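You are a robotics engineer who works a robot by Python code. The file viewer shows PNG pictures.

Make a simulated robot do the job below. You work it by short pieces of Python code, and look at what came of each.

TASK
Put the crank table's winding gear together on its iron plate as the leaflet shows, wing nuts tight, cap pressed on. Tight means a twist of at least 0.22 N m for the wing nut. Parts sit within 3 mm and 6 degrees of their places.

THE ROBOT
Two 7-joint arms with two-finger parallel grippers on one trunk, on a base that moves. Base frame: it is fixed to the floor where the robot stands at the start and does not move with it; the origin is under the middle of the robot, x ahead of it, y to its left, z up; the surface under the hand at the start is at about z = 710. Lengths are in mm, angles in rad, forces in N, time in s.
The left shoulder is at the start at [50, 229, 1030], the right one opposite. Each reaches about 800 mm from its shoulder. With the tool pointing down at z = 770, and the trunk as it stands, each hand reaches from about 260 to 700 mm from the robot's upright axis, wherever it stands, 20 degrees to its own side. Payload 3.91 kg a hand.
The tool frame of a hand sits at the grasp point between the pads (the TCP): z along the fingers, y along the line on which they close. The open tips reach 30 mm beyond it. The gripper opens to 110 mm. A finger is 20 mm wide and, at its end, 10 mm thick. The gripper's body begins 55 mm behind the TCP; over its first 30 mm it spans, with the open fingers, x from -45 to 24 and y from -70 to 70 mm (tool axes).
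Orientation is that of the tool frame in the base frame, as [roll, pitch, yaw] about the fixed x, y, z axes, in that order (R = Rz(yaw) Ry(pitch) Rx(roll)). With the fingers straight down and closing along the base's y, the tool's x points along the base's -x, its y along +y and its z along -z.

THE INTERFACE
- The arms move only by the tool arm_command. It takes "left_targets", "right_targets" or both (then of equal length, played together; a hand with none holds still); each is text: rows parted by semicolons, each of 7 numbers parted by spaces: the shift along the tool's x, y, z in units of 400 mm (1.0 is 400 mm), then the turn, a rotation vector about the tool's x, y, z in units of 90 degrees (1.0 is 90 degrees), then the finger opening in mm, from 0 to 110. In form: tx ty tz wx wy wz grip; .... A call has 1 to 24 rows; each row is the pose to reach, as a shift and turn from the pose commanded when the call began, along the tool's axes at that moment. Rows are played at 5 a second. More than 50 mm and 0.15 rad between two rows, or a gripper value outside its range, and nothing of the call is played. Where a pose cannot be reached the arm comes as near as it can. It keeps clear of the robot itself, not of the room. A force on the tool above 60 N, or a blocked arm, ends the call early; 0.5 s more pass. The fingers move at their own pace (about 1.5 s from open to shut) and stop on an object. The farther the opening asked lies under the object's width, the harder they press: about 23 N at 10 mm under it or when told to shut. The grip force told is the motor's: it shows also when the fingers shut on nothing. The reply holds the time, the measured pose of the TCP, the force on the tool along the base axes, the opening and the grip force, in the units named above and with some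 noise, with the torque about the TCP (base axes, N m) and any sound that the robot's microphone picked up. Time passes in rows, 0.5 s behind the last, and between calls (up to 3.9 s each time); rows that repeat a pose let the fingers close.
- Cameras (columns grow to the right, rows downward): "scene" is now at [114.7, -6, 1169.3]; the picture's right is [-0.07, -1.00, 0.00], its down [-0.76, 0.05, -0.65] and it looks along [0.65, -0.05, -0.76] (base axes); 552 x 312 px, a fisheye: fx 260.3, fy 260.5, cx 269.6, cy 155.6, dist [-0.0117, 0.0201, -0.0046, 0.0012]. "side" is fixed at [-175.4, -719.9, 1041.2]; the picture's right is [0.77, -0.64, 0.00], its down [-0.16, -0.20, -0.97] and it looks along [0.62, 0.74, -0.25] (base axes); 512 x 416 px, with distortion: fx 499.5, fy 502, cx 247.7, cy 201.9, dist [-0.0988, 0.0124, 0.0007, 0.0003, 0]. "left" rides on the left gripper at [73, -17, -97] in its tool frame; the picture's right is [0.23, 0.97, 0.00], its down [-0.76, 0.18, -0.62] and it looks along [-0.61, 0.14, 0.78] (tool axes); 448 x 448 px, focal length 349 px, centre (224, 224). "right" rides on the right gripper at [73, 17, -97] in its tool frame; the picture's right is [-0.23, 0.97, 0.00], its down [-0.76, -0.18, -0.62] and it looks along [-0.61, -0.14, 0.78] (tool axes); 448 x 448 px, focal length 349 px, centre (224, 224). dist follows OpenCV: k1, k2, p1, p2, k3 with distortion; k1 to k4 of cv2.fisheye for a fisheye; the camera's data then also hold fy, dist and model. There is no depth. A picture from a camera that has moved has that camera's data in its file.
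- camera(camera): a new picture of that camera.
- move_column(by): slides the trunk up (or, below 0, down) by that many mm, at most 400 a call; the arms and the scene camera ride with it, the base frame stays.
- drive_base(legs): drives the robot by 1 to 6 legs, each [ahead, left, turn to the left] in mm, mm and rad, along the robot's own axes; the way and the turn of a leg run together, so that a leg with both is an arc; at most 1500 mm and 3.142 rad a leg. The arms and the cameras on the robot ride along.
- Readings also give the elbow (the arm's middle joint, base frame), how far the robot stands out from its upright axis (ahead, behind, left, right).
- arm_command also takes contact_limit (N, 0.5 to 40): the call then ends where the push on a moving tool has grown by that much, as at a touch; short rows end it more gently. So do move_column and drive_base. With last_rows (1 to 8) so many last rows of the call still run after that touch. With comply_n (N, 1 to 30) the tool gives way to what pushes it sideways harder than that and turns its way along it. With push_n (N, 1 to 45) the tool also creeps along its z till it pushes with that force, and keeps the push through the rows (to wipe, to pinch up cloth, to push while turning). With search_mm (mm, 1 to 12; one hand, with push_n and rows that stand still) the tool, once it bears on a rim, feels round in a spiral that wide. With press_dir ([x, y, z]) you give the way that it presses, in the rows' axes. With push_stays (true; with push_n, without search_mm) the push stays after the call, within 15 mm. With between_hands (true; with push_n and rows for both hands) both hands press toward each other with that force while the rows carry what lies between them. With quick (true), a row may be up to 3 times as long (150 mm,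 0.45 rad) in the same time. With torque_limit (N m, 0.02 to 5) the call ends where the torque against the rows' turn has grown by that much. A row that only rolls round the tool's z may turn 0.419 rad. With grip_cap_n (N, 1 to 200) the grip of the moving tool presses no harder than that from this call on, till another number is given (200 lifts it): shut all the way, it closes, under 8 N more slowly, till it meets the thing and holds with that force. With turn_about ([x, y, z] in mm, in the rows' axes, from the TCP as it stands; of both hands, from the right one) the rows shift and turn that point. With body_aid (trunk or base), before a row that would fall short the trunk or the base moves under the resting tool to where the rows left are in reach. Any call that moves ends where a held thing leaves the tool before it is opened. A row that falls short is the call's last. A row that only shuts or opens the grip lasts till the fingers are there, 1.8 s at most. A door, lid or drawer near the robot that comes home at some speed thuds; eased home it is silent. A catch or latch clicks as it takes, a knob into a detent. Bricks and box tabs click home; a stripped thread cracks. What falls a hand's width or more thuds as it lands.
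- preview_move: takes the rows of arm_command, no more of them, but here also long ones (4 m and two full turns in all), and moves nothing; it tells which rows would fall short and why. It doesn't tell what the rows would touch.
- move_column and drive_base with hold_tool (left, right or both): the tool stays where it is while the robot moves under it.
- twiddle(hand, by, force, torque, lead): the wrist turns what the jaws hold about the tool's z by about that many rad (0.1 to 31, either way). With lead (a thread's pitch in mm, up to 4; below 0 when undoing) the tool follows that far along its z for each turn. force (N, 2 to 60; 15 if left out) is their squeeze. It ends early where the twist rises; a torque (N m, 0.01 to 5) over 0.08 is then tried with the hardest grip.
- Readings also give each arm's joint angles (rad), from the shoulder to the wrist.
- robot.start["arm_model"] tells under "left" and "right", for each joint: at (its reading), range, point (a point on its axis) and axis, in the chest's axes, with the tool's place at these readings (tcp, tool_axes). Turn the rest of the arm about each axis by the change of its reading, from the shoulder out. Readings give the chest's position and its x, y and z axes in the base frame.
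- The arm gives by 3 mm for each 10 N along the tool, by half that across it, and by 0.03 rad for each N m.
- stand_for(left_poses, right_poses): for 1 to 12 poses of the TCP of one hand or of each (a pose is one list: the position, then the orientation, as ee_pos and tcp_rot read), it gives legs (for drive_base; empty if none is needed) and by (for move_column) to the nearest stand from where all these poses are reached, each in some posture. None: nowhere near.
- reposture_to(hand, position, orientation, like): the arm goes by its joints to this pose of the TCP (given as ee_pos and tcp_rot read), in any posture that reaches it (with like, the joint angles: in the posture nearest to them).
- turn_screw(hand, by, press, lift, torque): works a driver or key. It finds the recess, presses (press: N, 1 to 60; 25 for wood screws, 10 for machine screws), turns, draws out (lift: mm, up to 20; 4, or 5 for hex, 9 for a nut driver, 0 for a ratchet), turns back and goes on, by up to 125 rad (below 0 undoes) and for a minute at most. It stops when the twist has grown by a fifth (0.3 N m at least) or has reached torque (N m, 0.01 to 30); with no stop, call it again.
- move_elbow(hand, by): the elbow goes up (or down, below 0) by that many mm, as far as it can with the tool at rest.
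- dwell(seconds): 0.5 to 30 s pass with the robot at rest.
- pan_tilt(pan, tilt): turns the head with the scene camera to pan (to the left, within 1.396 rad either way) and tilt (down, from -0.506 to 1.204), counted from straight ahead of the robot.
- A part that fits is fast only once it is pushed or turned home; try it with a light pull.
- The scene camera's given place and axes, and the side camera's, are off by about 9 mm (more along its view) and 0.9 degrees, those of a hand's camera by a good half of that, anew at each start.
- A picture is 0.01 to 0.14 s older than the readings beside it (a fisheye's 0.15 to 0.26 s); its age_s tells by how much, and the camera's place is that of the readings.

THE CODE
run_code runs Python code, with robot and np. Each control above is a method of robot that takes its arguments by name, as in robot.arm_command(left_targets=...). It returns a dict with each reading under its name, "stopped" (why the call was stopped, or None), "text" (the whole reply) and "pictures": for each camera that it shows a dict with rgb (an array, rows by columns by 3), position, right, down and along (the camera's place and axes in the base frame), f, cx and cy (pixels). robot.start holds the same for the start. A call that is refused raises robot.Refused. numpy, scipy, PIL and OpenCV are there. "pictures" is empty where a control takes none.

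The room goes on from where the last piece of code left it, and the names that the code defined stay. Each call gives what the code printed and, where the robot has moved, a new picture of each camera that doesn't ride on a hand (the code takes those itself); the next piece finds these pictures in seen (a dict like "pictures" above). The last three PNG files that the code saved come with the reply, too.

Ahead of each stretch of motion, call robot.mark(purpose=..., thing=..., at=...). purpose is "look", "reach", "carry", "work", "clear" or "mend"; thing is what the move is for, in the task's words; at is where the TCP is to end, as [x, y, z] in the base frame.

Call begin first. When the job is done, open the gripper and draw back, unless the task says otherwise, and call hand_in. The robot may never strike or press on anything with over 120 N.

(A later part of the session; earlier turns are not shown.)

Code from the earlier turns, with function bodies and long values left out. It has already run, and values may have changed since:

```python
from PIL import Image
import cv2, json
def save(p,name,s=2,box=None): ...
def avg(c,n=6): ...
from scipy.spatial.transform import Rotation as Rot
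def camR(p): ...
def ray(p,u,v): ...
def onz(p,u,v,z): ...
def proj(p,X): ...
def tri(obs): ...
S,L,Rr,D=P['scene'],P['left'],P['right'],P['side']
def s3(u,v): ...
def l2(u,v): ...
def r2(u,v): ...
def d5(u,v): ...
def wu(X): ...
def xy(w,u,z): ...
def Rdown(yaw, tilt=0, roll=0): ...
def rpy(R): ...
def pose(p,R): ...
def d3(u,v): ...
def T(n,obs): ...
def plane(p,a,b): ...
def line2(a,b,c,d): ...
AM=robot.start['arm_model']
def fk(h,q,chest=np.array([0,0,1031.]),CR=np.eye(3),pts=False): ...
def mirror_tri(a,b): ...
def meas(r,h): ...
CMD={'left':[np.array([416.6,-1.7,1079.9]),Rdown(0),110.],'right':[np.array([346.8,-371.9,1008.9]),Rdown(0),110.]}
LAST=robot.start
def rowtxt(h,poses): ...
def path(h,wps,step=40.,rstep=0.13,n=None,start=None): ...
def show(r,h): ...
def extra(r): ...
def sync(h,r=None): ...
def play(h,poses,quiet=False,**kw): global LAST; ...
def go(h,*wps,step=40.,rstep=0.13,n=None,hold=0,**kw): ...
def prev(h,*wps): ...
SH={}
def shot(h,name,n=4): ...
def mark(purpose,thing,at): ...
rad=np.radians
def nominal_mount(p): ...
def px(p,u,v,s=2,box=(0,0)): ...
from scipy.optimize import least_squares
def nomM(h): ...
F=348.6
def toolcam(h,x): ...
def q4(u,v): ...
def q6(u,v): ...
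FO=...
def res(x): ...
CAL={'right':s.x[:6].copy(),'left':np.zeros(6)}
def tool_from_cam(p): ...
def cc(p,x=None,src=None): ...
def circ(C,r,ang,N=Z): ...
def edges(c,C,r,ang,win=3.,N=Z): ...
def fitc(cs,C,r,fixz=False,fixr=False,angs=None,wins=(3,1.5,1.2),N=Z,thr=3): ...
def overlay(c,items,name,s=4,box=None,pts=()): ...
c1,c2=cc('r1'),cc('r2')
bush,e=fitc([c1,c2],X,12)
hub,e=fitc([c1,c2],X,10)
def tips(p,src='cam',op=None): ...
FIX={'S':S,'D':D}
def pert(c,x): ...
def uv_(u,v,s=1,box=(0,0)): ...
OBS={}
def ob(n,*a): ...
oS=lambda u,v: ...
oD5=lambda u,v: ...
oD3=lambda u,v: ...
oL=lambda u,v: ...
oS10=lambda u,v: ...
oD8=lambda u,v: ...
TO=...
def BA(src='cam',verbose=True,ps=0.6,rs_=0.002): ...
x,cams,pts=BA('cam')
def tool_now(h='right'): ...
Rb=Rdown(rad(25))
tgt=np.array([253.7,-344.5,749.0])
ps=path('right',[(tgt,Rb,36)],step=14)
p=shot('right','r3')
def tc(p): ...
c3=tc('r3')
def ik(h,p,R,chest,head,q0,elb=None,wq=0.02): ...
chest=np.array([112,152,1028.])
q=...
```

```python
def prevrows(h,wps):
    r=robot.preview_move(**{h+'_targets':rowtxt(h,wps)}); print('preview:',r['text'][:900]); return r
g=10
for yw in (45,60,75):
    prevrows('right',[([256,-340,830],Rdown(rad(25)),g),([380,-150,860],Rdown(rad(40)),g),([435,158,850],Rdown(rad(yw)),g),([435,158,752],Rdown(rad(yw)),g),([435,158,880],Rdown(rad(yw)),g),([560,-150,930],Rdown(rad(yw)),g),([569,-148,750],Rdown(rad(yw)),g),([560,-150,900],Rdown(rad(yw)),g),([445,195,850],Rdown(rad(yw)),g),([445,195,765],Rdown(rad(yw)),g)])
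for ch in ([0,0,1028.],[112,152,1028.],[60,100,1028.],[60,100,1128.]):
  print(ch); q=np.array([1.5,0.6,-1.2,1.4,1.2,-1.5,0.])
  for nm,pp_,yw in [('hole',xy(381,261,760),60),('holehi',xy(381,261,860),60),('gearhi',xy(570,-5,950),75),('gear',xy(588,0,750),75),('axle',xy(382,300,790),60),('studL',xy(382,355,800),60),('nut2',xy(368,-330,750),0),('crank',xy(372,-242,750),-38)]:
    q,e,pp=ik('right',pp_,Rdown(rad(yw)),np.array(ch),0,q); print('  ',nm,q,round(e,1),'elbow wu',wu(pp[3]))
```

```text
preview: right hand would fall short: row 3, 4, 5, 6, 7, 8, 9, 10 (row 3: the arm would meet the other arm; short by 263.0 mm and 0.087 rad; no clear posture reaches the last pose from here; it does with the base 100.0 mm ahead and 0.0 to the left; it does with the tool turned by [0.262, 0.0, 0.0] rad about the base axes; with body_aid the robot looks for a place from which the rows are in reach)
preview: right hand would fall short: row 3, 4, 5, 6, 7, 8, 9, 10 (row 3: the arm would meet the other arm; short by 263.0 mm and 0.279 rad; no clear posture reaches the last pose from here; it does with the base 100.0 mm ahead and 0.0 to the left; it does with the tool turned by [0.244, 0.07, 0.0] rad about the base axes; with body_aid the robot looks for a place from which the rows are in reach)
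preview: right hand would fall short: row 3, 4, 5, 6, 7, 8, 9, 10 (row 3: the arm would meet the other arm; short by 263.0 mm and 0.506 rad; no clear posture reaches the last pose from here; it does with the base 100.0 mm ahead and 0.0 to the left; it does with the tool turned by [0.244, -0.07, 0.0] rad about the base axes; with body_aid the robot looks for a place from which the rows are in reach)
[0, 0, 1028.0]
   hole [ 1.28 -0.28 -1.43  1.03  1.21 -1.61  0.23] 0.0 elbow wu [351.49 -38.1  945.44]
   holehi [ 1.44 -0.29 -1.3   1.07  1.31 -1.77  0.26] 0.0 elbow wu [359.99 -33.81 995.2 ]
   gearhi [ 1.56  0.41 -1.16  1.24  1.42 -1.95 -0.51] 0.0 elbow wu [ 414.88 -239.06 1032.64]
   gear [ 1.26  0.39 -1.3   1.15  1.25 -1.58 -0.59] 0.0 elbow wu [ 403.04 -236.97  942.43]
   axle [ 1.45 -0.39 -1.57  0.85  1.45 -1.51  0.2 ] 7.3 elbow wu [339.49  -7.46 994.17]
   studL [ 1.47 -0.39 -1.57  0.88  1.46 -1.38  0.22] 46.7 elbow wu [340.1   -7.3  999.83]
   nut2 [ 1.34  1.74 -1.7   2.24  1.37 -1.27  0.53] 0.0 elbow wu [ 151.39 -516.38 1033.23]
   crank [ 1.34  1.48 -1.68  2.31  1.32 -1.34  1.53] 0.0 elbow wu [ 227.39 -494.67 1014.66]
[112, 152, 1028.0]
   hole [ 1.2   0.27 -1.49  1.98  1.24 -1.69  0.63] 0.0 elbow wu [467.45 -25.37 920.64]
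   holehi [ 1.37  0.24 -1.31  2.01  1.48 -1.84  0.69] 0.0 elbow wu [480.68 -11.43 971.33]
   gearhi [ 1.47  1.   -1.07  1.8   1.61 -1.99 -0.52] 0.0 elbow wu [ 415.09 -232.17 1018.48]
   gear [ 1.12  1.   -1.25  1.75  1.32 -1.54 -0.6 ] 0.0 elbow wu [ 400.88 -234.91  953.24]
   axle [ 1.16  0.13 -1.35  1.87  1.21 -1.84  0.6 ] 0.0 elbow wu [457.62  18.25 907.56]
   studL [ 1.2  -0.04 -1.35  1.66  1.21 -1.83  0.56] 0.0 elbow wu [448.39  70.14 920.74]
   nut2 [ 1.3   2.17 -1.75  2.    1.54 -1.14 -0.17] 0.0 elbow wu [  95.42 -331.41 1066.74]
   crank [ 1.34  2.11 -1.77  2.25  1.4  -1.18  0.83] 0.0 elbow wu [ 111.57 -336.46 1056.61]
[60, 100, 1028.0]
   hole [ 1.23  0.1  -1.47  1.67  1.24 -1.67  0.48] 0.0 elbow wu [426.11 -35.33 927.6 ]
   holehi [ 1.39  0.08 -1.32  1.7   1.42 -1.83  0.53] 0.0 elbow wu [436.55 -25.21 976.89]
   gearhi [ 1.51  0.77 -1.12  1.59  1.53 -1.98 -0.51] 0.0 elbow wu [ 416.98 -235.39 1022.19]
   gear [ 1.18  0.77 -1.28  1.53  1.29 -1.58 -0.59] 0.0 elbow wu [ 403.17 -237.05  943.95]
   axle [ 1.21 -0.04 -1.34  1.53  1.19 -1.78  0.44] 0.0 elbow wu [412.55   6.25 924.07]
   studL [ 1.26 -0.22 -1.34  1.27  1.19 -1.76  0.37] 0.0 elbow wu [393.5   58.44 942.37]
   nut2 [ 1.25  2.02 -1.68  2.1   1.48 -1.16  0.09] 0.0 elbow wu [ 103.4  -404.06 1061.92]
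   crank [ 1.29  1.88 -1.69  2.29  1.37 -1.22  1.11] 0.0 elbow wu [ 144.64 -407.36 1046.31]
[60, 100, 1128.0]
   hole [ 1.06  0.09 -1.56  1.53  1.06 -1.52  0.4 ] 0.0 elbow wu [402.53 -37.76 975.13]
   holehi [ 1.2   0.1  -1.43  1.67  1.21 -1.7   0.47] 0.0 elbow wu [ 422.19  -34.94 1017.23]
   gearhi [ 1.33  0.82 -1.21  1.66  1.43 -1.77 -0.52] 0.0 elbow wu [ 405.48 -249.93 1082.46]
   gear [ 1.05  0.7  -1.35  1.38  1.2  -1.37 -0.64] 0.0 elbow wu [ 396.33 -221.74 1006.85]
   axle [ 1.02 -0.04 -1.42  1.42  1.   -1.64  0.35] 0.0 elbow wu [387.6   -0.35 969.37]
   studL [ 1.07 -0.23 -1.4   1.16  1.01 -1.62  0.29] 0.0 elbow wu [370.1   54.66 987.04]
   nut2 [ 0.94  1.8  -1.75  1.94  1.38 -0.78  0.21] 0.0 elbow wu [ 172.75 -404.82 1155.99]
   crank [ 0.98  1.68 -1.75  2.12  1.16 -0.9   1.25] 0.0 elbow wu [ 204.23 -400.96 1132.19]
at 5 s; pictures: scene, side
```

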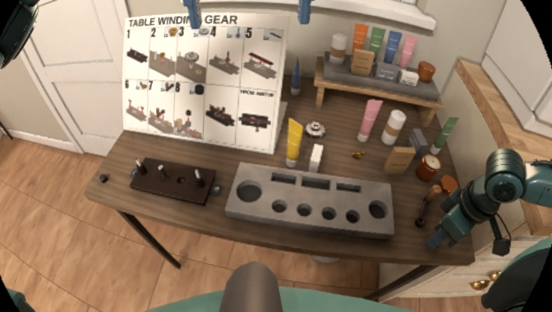

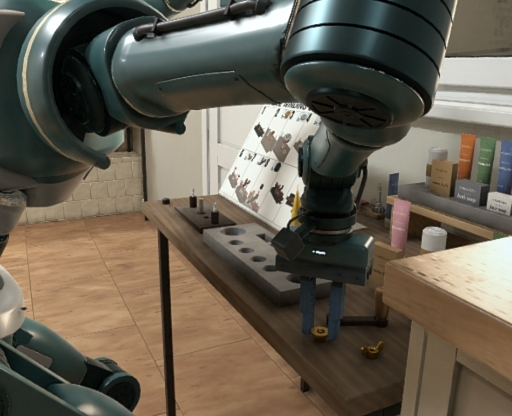

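```python
mark('carry','brass bush',[435,158,752])
r=robot.move_column(by=100); LAST=r; show(r,'right'); extra(r)
r=robot.drive_base(legs=[[75,125,0]]); LAST=r; print(r['text'])
for h in ('left','right'):
    a,b=tool_now(h); print(h,a,Rot.from_matrix(b@CMD[h][1].T).as_rotvec()*1000,a-CMD[h][0],meas(r,h)[0]-CMD[h][0])
p=shot('right','r4'); save(p,'a.png',2); p=shot('left','l1'); save(p,'b.png',2)
```

```text
t 7.1 stopped None | pos [ 253.7 -345.6  848.2] wu [ 332.15 -271.07  848.2 ] err [ 0.  -1.1 99.2] rot err [1.4 0.7 0.3] | F [0.3, -0.1, -0.1] M [0.01, -0.03, 0.0] open 22.8 grip 23.3 | q [0.288, 1.696, -0.752, 2.426, 1.293, -1.18, 0.412] elbow wu [ 189.93 -503.17 1159.4 ] chest [0.7, -0.3, 1130.3]
clock: 8.7
left_ee_pos: [492.9, 124.1, 1179.3]
left_tcp_rot: [-3.142, -0.003, -3.142]
left_force: [0.0, 0.7, -0.1]
left_moment: [-0.01, 0.03, -0.01]
left_opening: 109.9
left_grasp_force: 0.0
left_joint angles: [1.929, 0.161, -1.255, 1.384, -1.264, 1.984, -1.796]
left_elbow: [415.8, 384.6, 1243.3]
right_ee_pos: [329.4, -218.2, 849.4]
right_tcp_rot: [-3.142, -0.002, -2.705]
right_force: [0.0, -0.4, -0.5]
right_moment: [-0.04, 0.01, -0.02]
right_opening: 22.8
right_grasp_force: 23.0
right_joint angles: [0.29, 1.696, -0.75, 2.428, 1.293, -1.183, 0.412]
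right_elbow: [132.0, -410.0, 1157.0]
trunk travel left (down, up): [-349.0, 154.0]
robot x, y, heading: [76.4, 125.7, 0.004]
stands out: [462.0, 295.0, 328.0, 603.0]
chest position: [76.2, 125.8, 1129.8]
chest axes: [[1.0, 0.0, -0.0005], [0.0, 1.0, -0.0011], [0.0005, 0.0011, 1.0]]
head pan, tilt: [-0.07, 0.866]
left [ 491.38  124.4  1179.18] [-1.03  1.45  1.13] [ 74.78 126.1   99.28] [ 76.3 125.8  99.4]
right [ 330.61 -219.67  849.63] [-0.81 -1.99 -1.86] [ 76.91 124.83 100.63] [ 75.7 126.3 100.4]
at 9 s; pictures: scene, side, a.png, b.png
```

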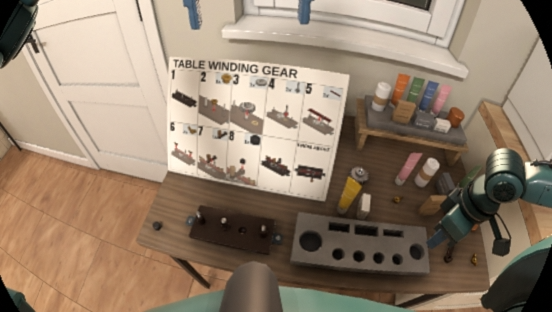

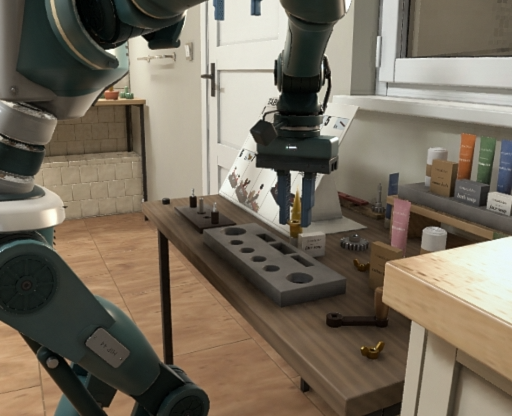

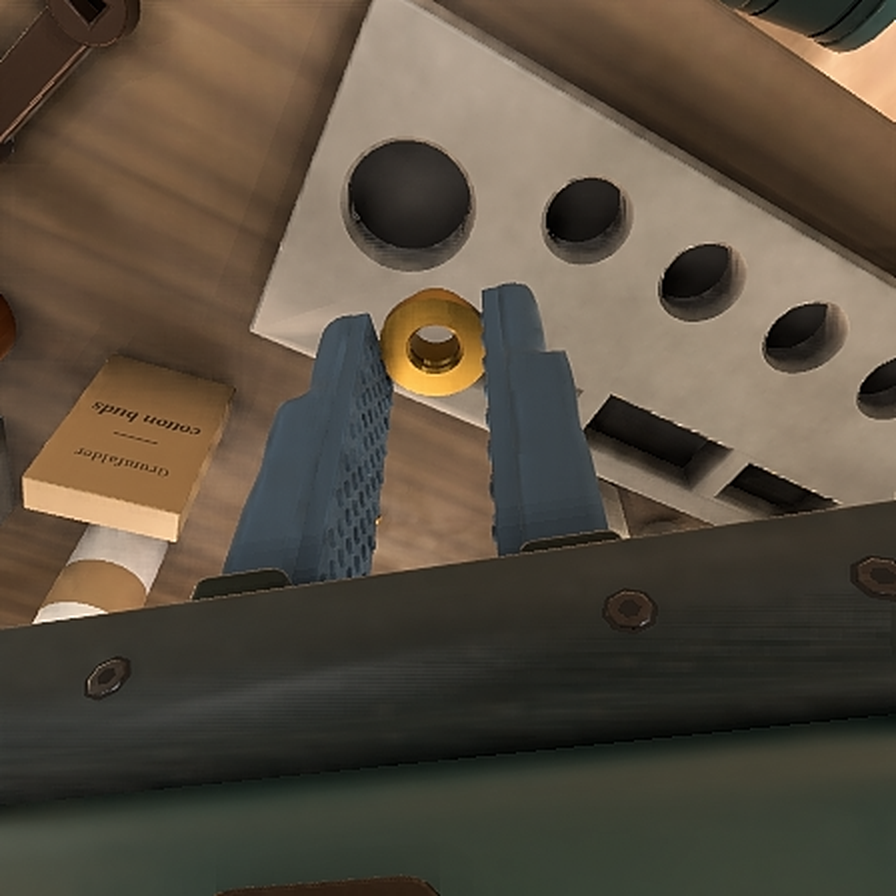

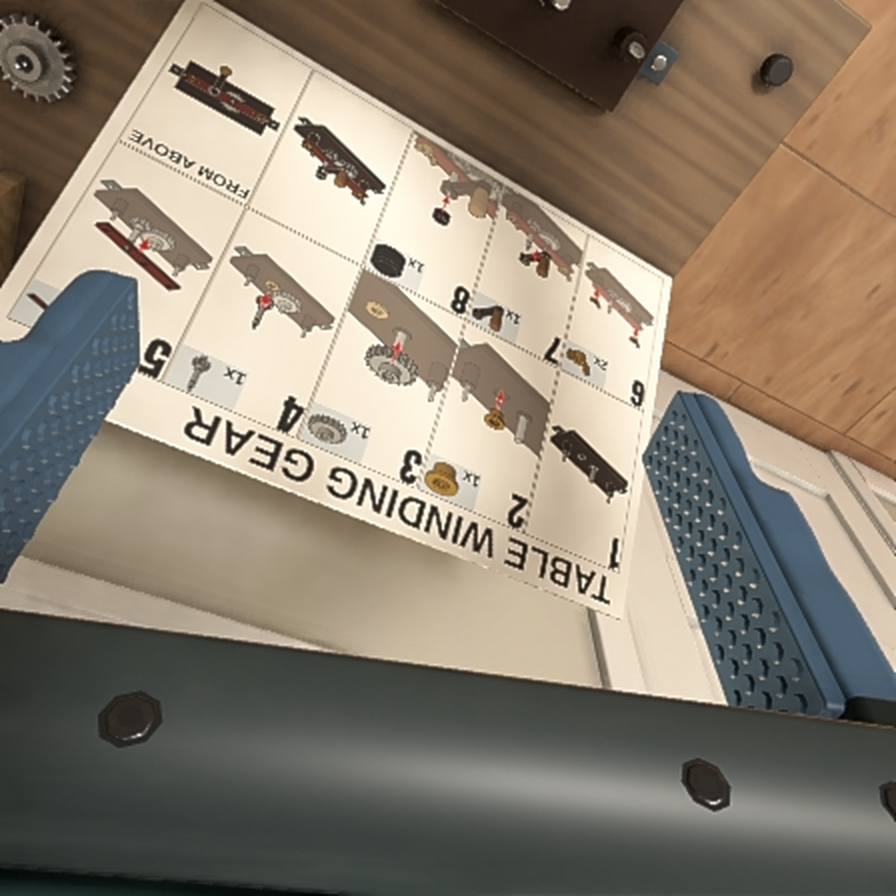

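```python
S4=seen['scene'].copy(); S4=avg('scene'); D4=avg('side')
def resync(h):
    a,b=tool_now(h); p,R=meas(LAST,h)
    CMD[h][0]=(a+p)/2; CMD[h][1]=Rot.from_matrix([b,R]).mean().as_matrix()
for h in ('left','right'): resync(h)
SH['r4']['cmd']=list(CMD['right'][:2]); SH['l1']['cmd']=list(CMD['left'][:2])
def two(lw,rw,step=40.,rstep=0.13):
    n=max(len(path('left',lw,step,rstep)),len(path('right',rw,step,rstep)))
    return path('left',lw,step,rstep,n),path('right',rw,step,rstep,n)
def play2(lp,rp,**kw):
    global LAST
    r=robot.arm_command(left_targets=rowtxt('left',lp),right_targets=rowtxt('right',rp),**kw); LAST=r
    for h,ps in (('left',lp),('right',rp)):
        CMD[h]=[np.array(ps[-1][0],float),ps[-1][1],ps[-1][2]]; show(r,h)
        if r['stopped']: resync(h)
    extra(r); return r
lp,rp=two([([430,360,1150],Rdown(rad(-5)),90),([350,500,1090],Rdown(rad(-10)),70)],[([390,-60,860],Rdown(rad(42)),10),([418,110,850],Rdown(rad(55)),10)])
print(len(lp),robot.preview_move(left_targets=rowtxt('left',lp),right_targets=rowtxt('right',rp))['text'])
lp2=lp+[lp[-1]]*2; rp2=rp+[([435,158,800],Rdown(rad(60)),10),([435,158,752],Rdown(rad(60)),10)]
print(robot.preview_move(left_targets=rowtxt('left',lp2),right_targets=rowtxt('right',rp2))['text'])
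im=Image.fromarray(SH['l1']['rgb']).rotate(205,Image.BICUBIC,center=(190,150),expand=True)
Hm=cv2.getPerspectiveTransform(np.float32([[310,310],[335,138],[97,-3],[-18,170]]),np.float32([[0,0],[0,1100],[1500,1100],[1500,0]]))
Image.fromarray(cv2.warpPerspective(SH['l1']['rgb'],Hm,(1500,1100),flags=cv2.INTER_CUBIC)).save('a.png')
```

```text
12 left hand would fall short: row 12 (row 12: joint 6 at its end (1 is at the shoulder); short by 6.0 mm and 0.0 rad; another posture of the arm reaches the last pose; with body_aid the robot looks for a place from which the rows are in reach)
left hand would fall short: row 12, 13, 14 (row 12: joint 6 at its end (1 is at the shoulder); short by 6.0 mm and 0.0 rad; another posture of the arm reaches the last pose; with body_aid the robot looks for a place from which the rows are in reach)
at 9 s; pictures: scene, side, a.png
```

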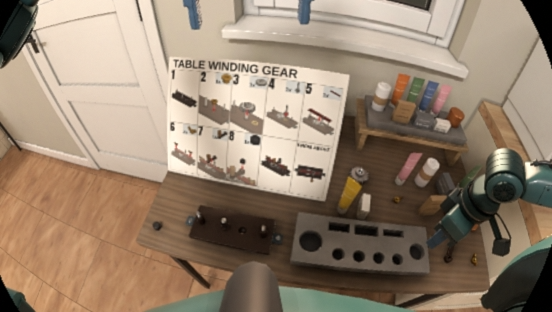

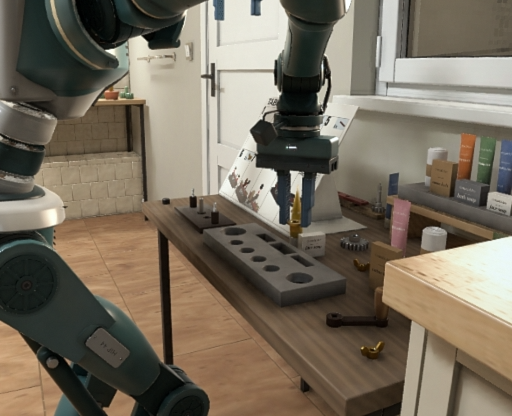

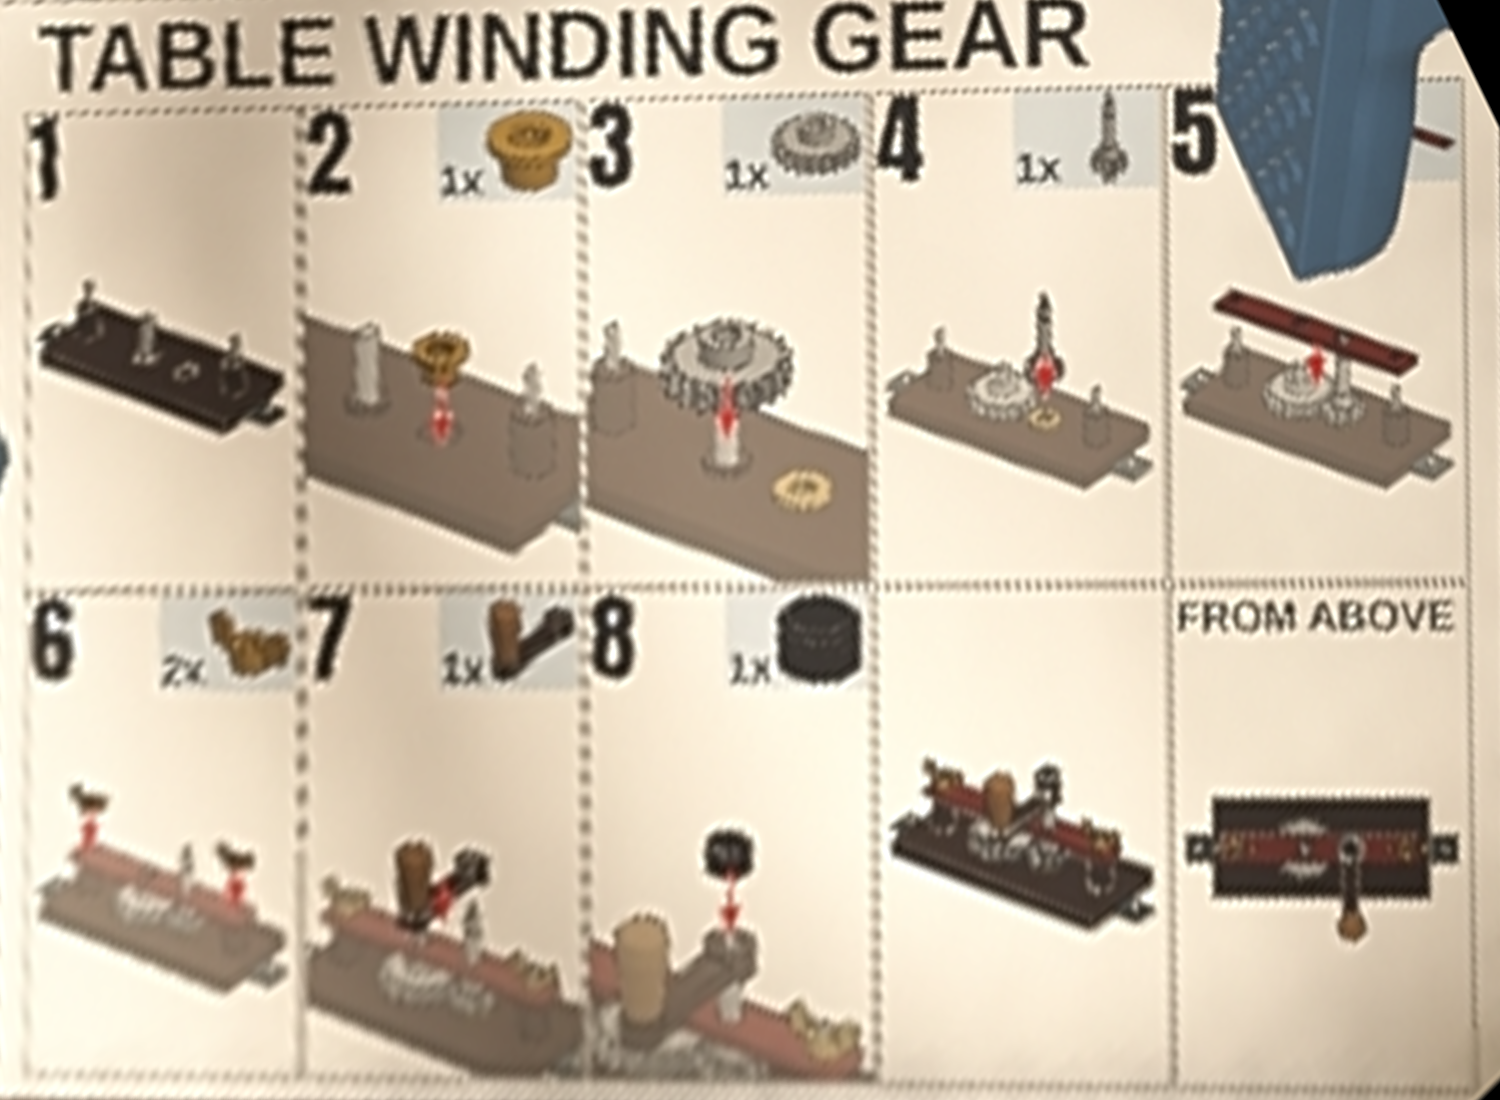

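```python
lp,rp=two([([460,340,1110],Rdown(rad(-35),rad(8)),90),([420,480,990],Rdown(rad(-75),rad(14)),70)],[([390,-60,860],Rdown(rad(42)),10),([418,110,850],Rdown(rad(55)),10)])
t=robot.preview_move(left_targets=rowtxt('left',lp),right_targets=rowtxt('right',rp))['text']; print(len(lp),t)
if 'every row' in t:
    mark('carry','brass bush',[435,158,752])
    play2(lp,rp)
    p=shot('right','r5'); save(p,'a.png',3); p=shot('left','l2'); save(p,'b.png',3)
```

```text
13 left hand would fall short: row 9, 10, 11, 12, 13 (row 9: joint 7 at its end (1 is at the shoulder); short by 17.0 mm and 0.07 rad; another posture of the arm reaches the last pose; with body_aid the robot looks for a place from which the rows are in reach)
at 9 s; pictures: scene, side
```

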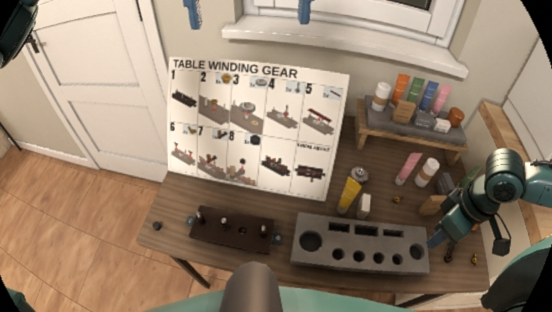

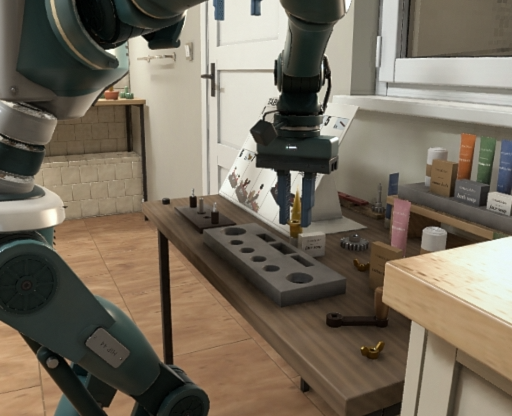

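```python
lp,rp=two([([440,340,1110],Rdown(rad(-12),rad(4)),90),([385,490,1000],Rdown(rad(-25),rad(8)),70)],[([390,-60,860],Rdown(rad(42)),10),([418,110,850],Rdown(rad(55)),10)])
t=robot.preview_move(left_targets=rowtxt('left',lp),right_targets=rowtxt('right',rp))['text']; print(len(lp),t)
if 'every row' in t:
    mark('carry','brass bush',[435,158,752])
    play2(lp,rp)
    p=shot('right','r5'); save(p,'a.png',3); p=shot('left','l2'); save(p,'b.png',3)
```

```text
13 every row is in reach
t 12.0 stopped None | pos [384.4 489.8 999.5] wu [249.52 570.44 999.5 ] err [-0.6 -0.2 -0.5] rot err [-0.2 -1.4 -4.2] | F [-0.6, 0.0, -0.1] M [0.04, -0.02, -0.02] open 70.1 grip 0.1 | q [1.831, 1.667, -1.581, 2.309, -1.45, 1.632, -2.929] elbow wu [ -51.59  673.95 1125.  ] chest [75.3, 126.2, 1128.1]
t 12.0 stopped None | pos [416.8 111.3 849.8] wu [375.66 212.11 849.8 ] err [-1.2  1.3 -0.2] rot err [ 2.3  1.5 -0.3] | F [0.4, 0.3, -0.8] M [0.02, 0.04, -0.03] open 22.8 grip 23.6 | q [1.1, 0.335, -1.393, 1.963, 1.164, -1.742, 0.59] elbow wu [428.75 -81.44 996.7 ] chest [75.3, 126.2, 1128.1]
   >> left joints allow a turn about the tool's z of: [0.0, -5.934]
   >> right joints allow a turn about the tool's z of: [2.443, -3.665]
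at 12 s; pictures: scene, side, a.png, b.png
```

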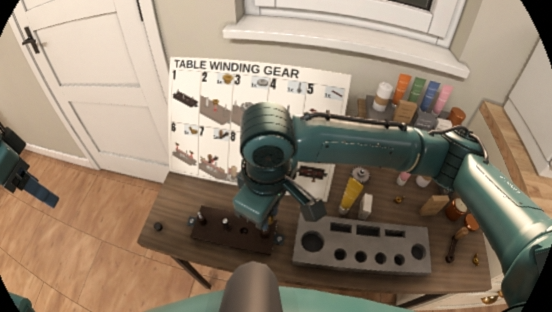

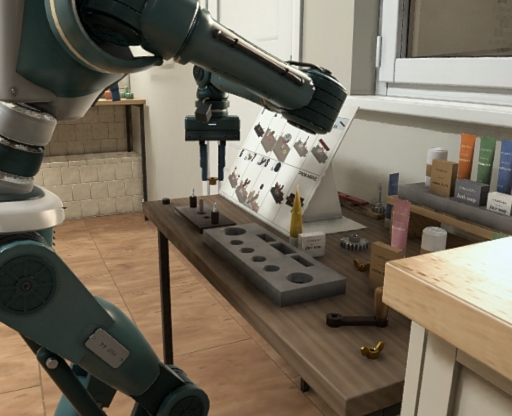

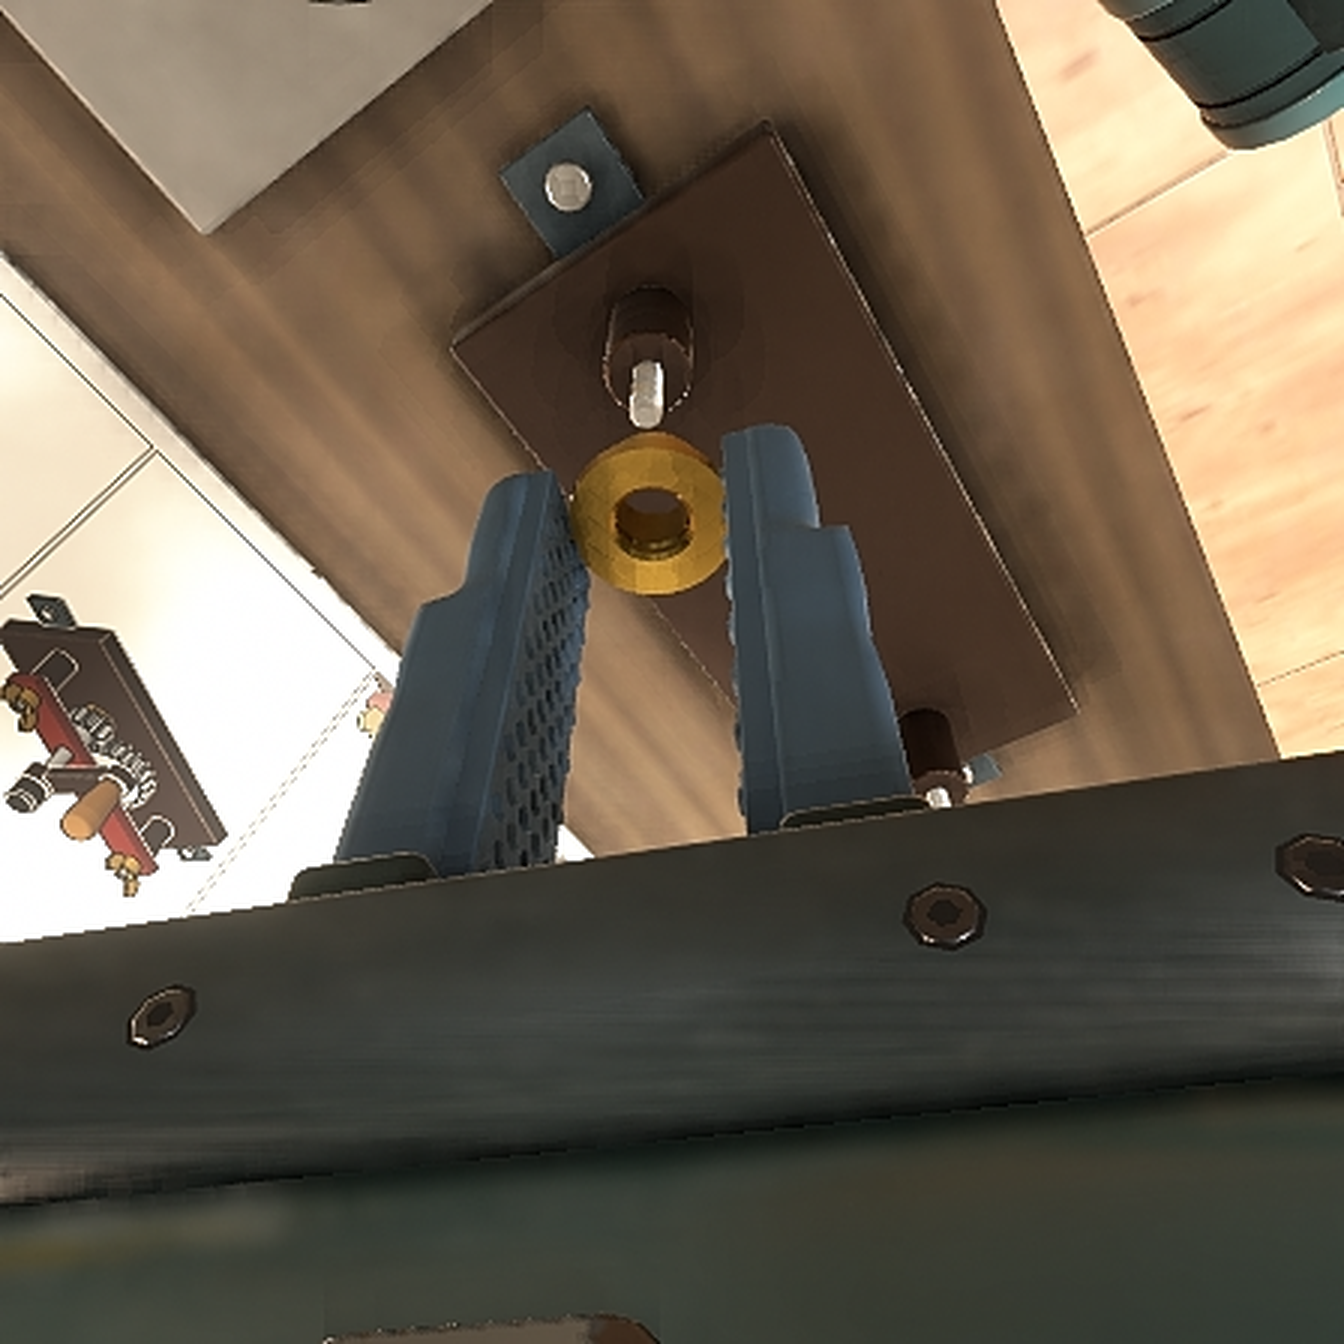

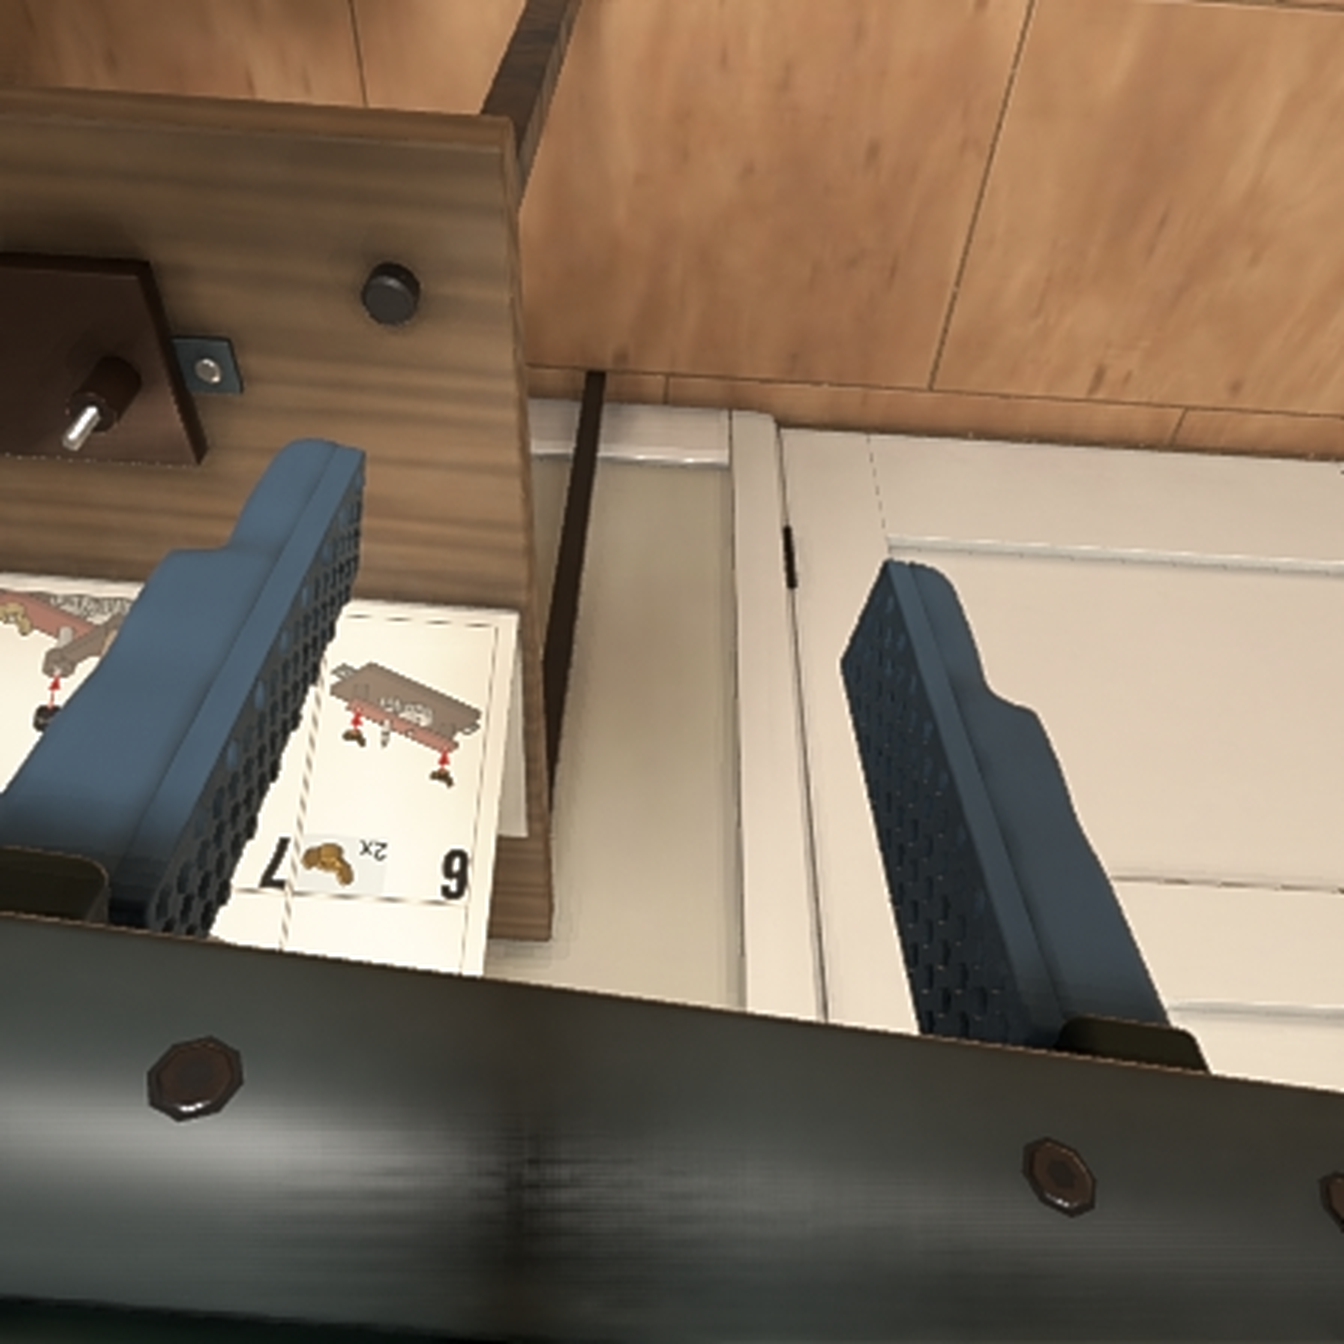

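```python
Rh=Rdown(rad(60))
go('right',([430,146,832],Rdown(rad(59)),10),([434.7,157.7,800],Rh,10),step=25)
p=shot('right','r6'); save(p,'a.png',3); save(p,'b.png',8,(150,50,300,210))
print(tool_from_cam(p)[0])
```

```text
t 13.6 stopped None | pos [433.2 158.1 799.8] wu [379.82 261.53 799.8 ] err [-1.5  0.4 -0.2] rot err [ 1.4 -1.5  2.4] | F [0.4, -0.1, 0.6] M [-0.01, -0.05, -0.02] open 22.8 grip 23.1 | q [1.059, 0.182, -1.477, 1.728, 1.072, -1.641, 0.456] elbow wu [414.94 -35.23 978.6 ] chest [75.4, 126.1, 1128.1]
   >> right joints allow a turn about the tool's z of: [2.793, -3.491]
[432.6  158.24 800.43]
at 14 s; pictures: scene, side, a.png, b.png
```

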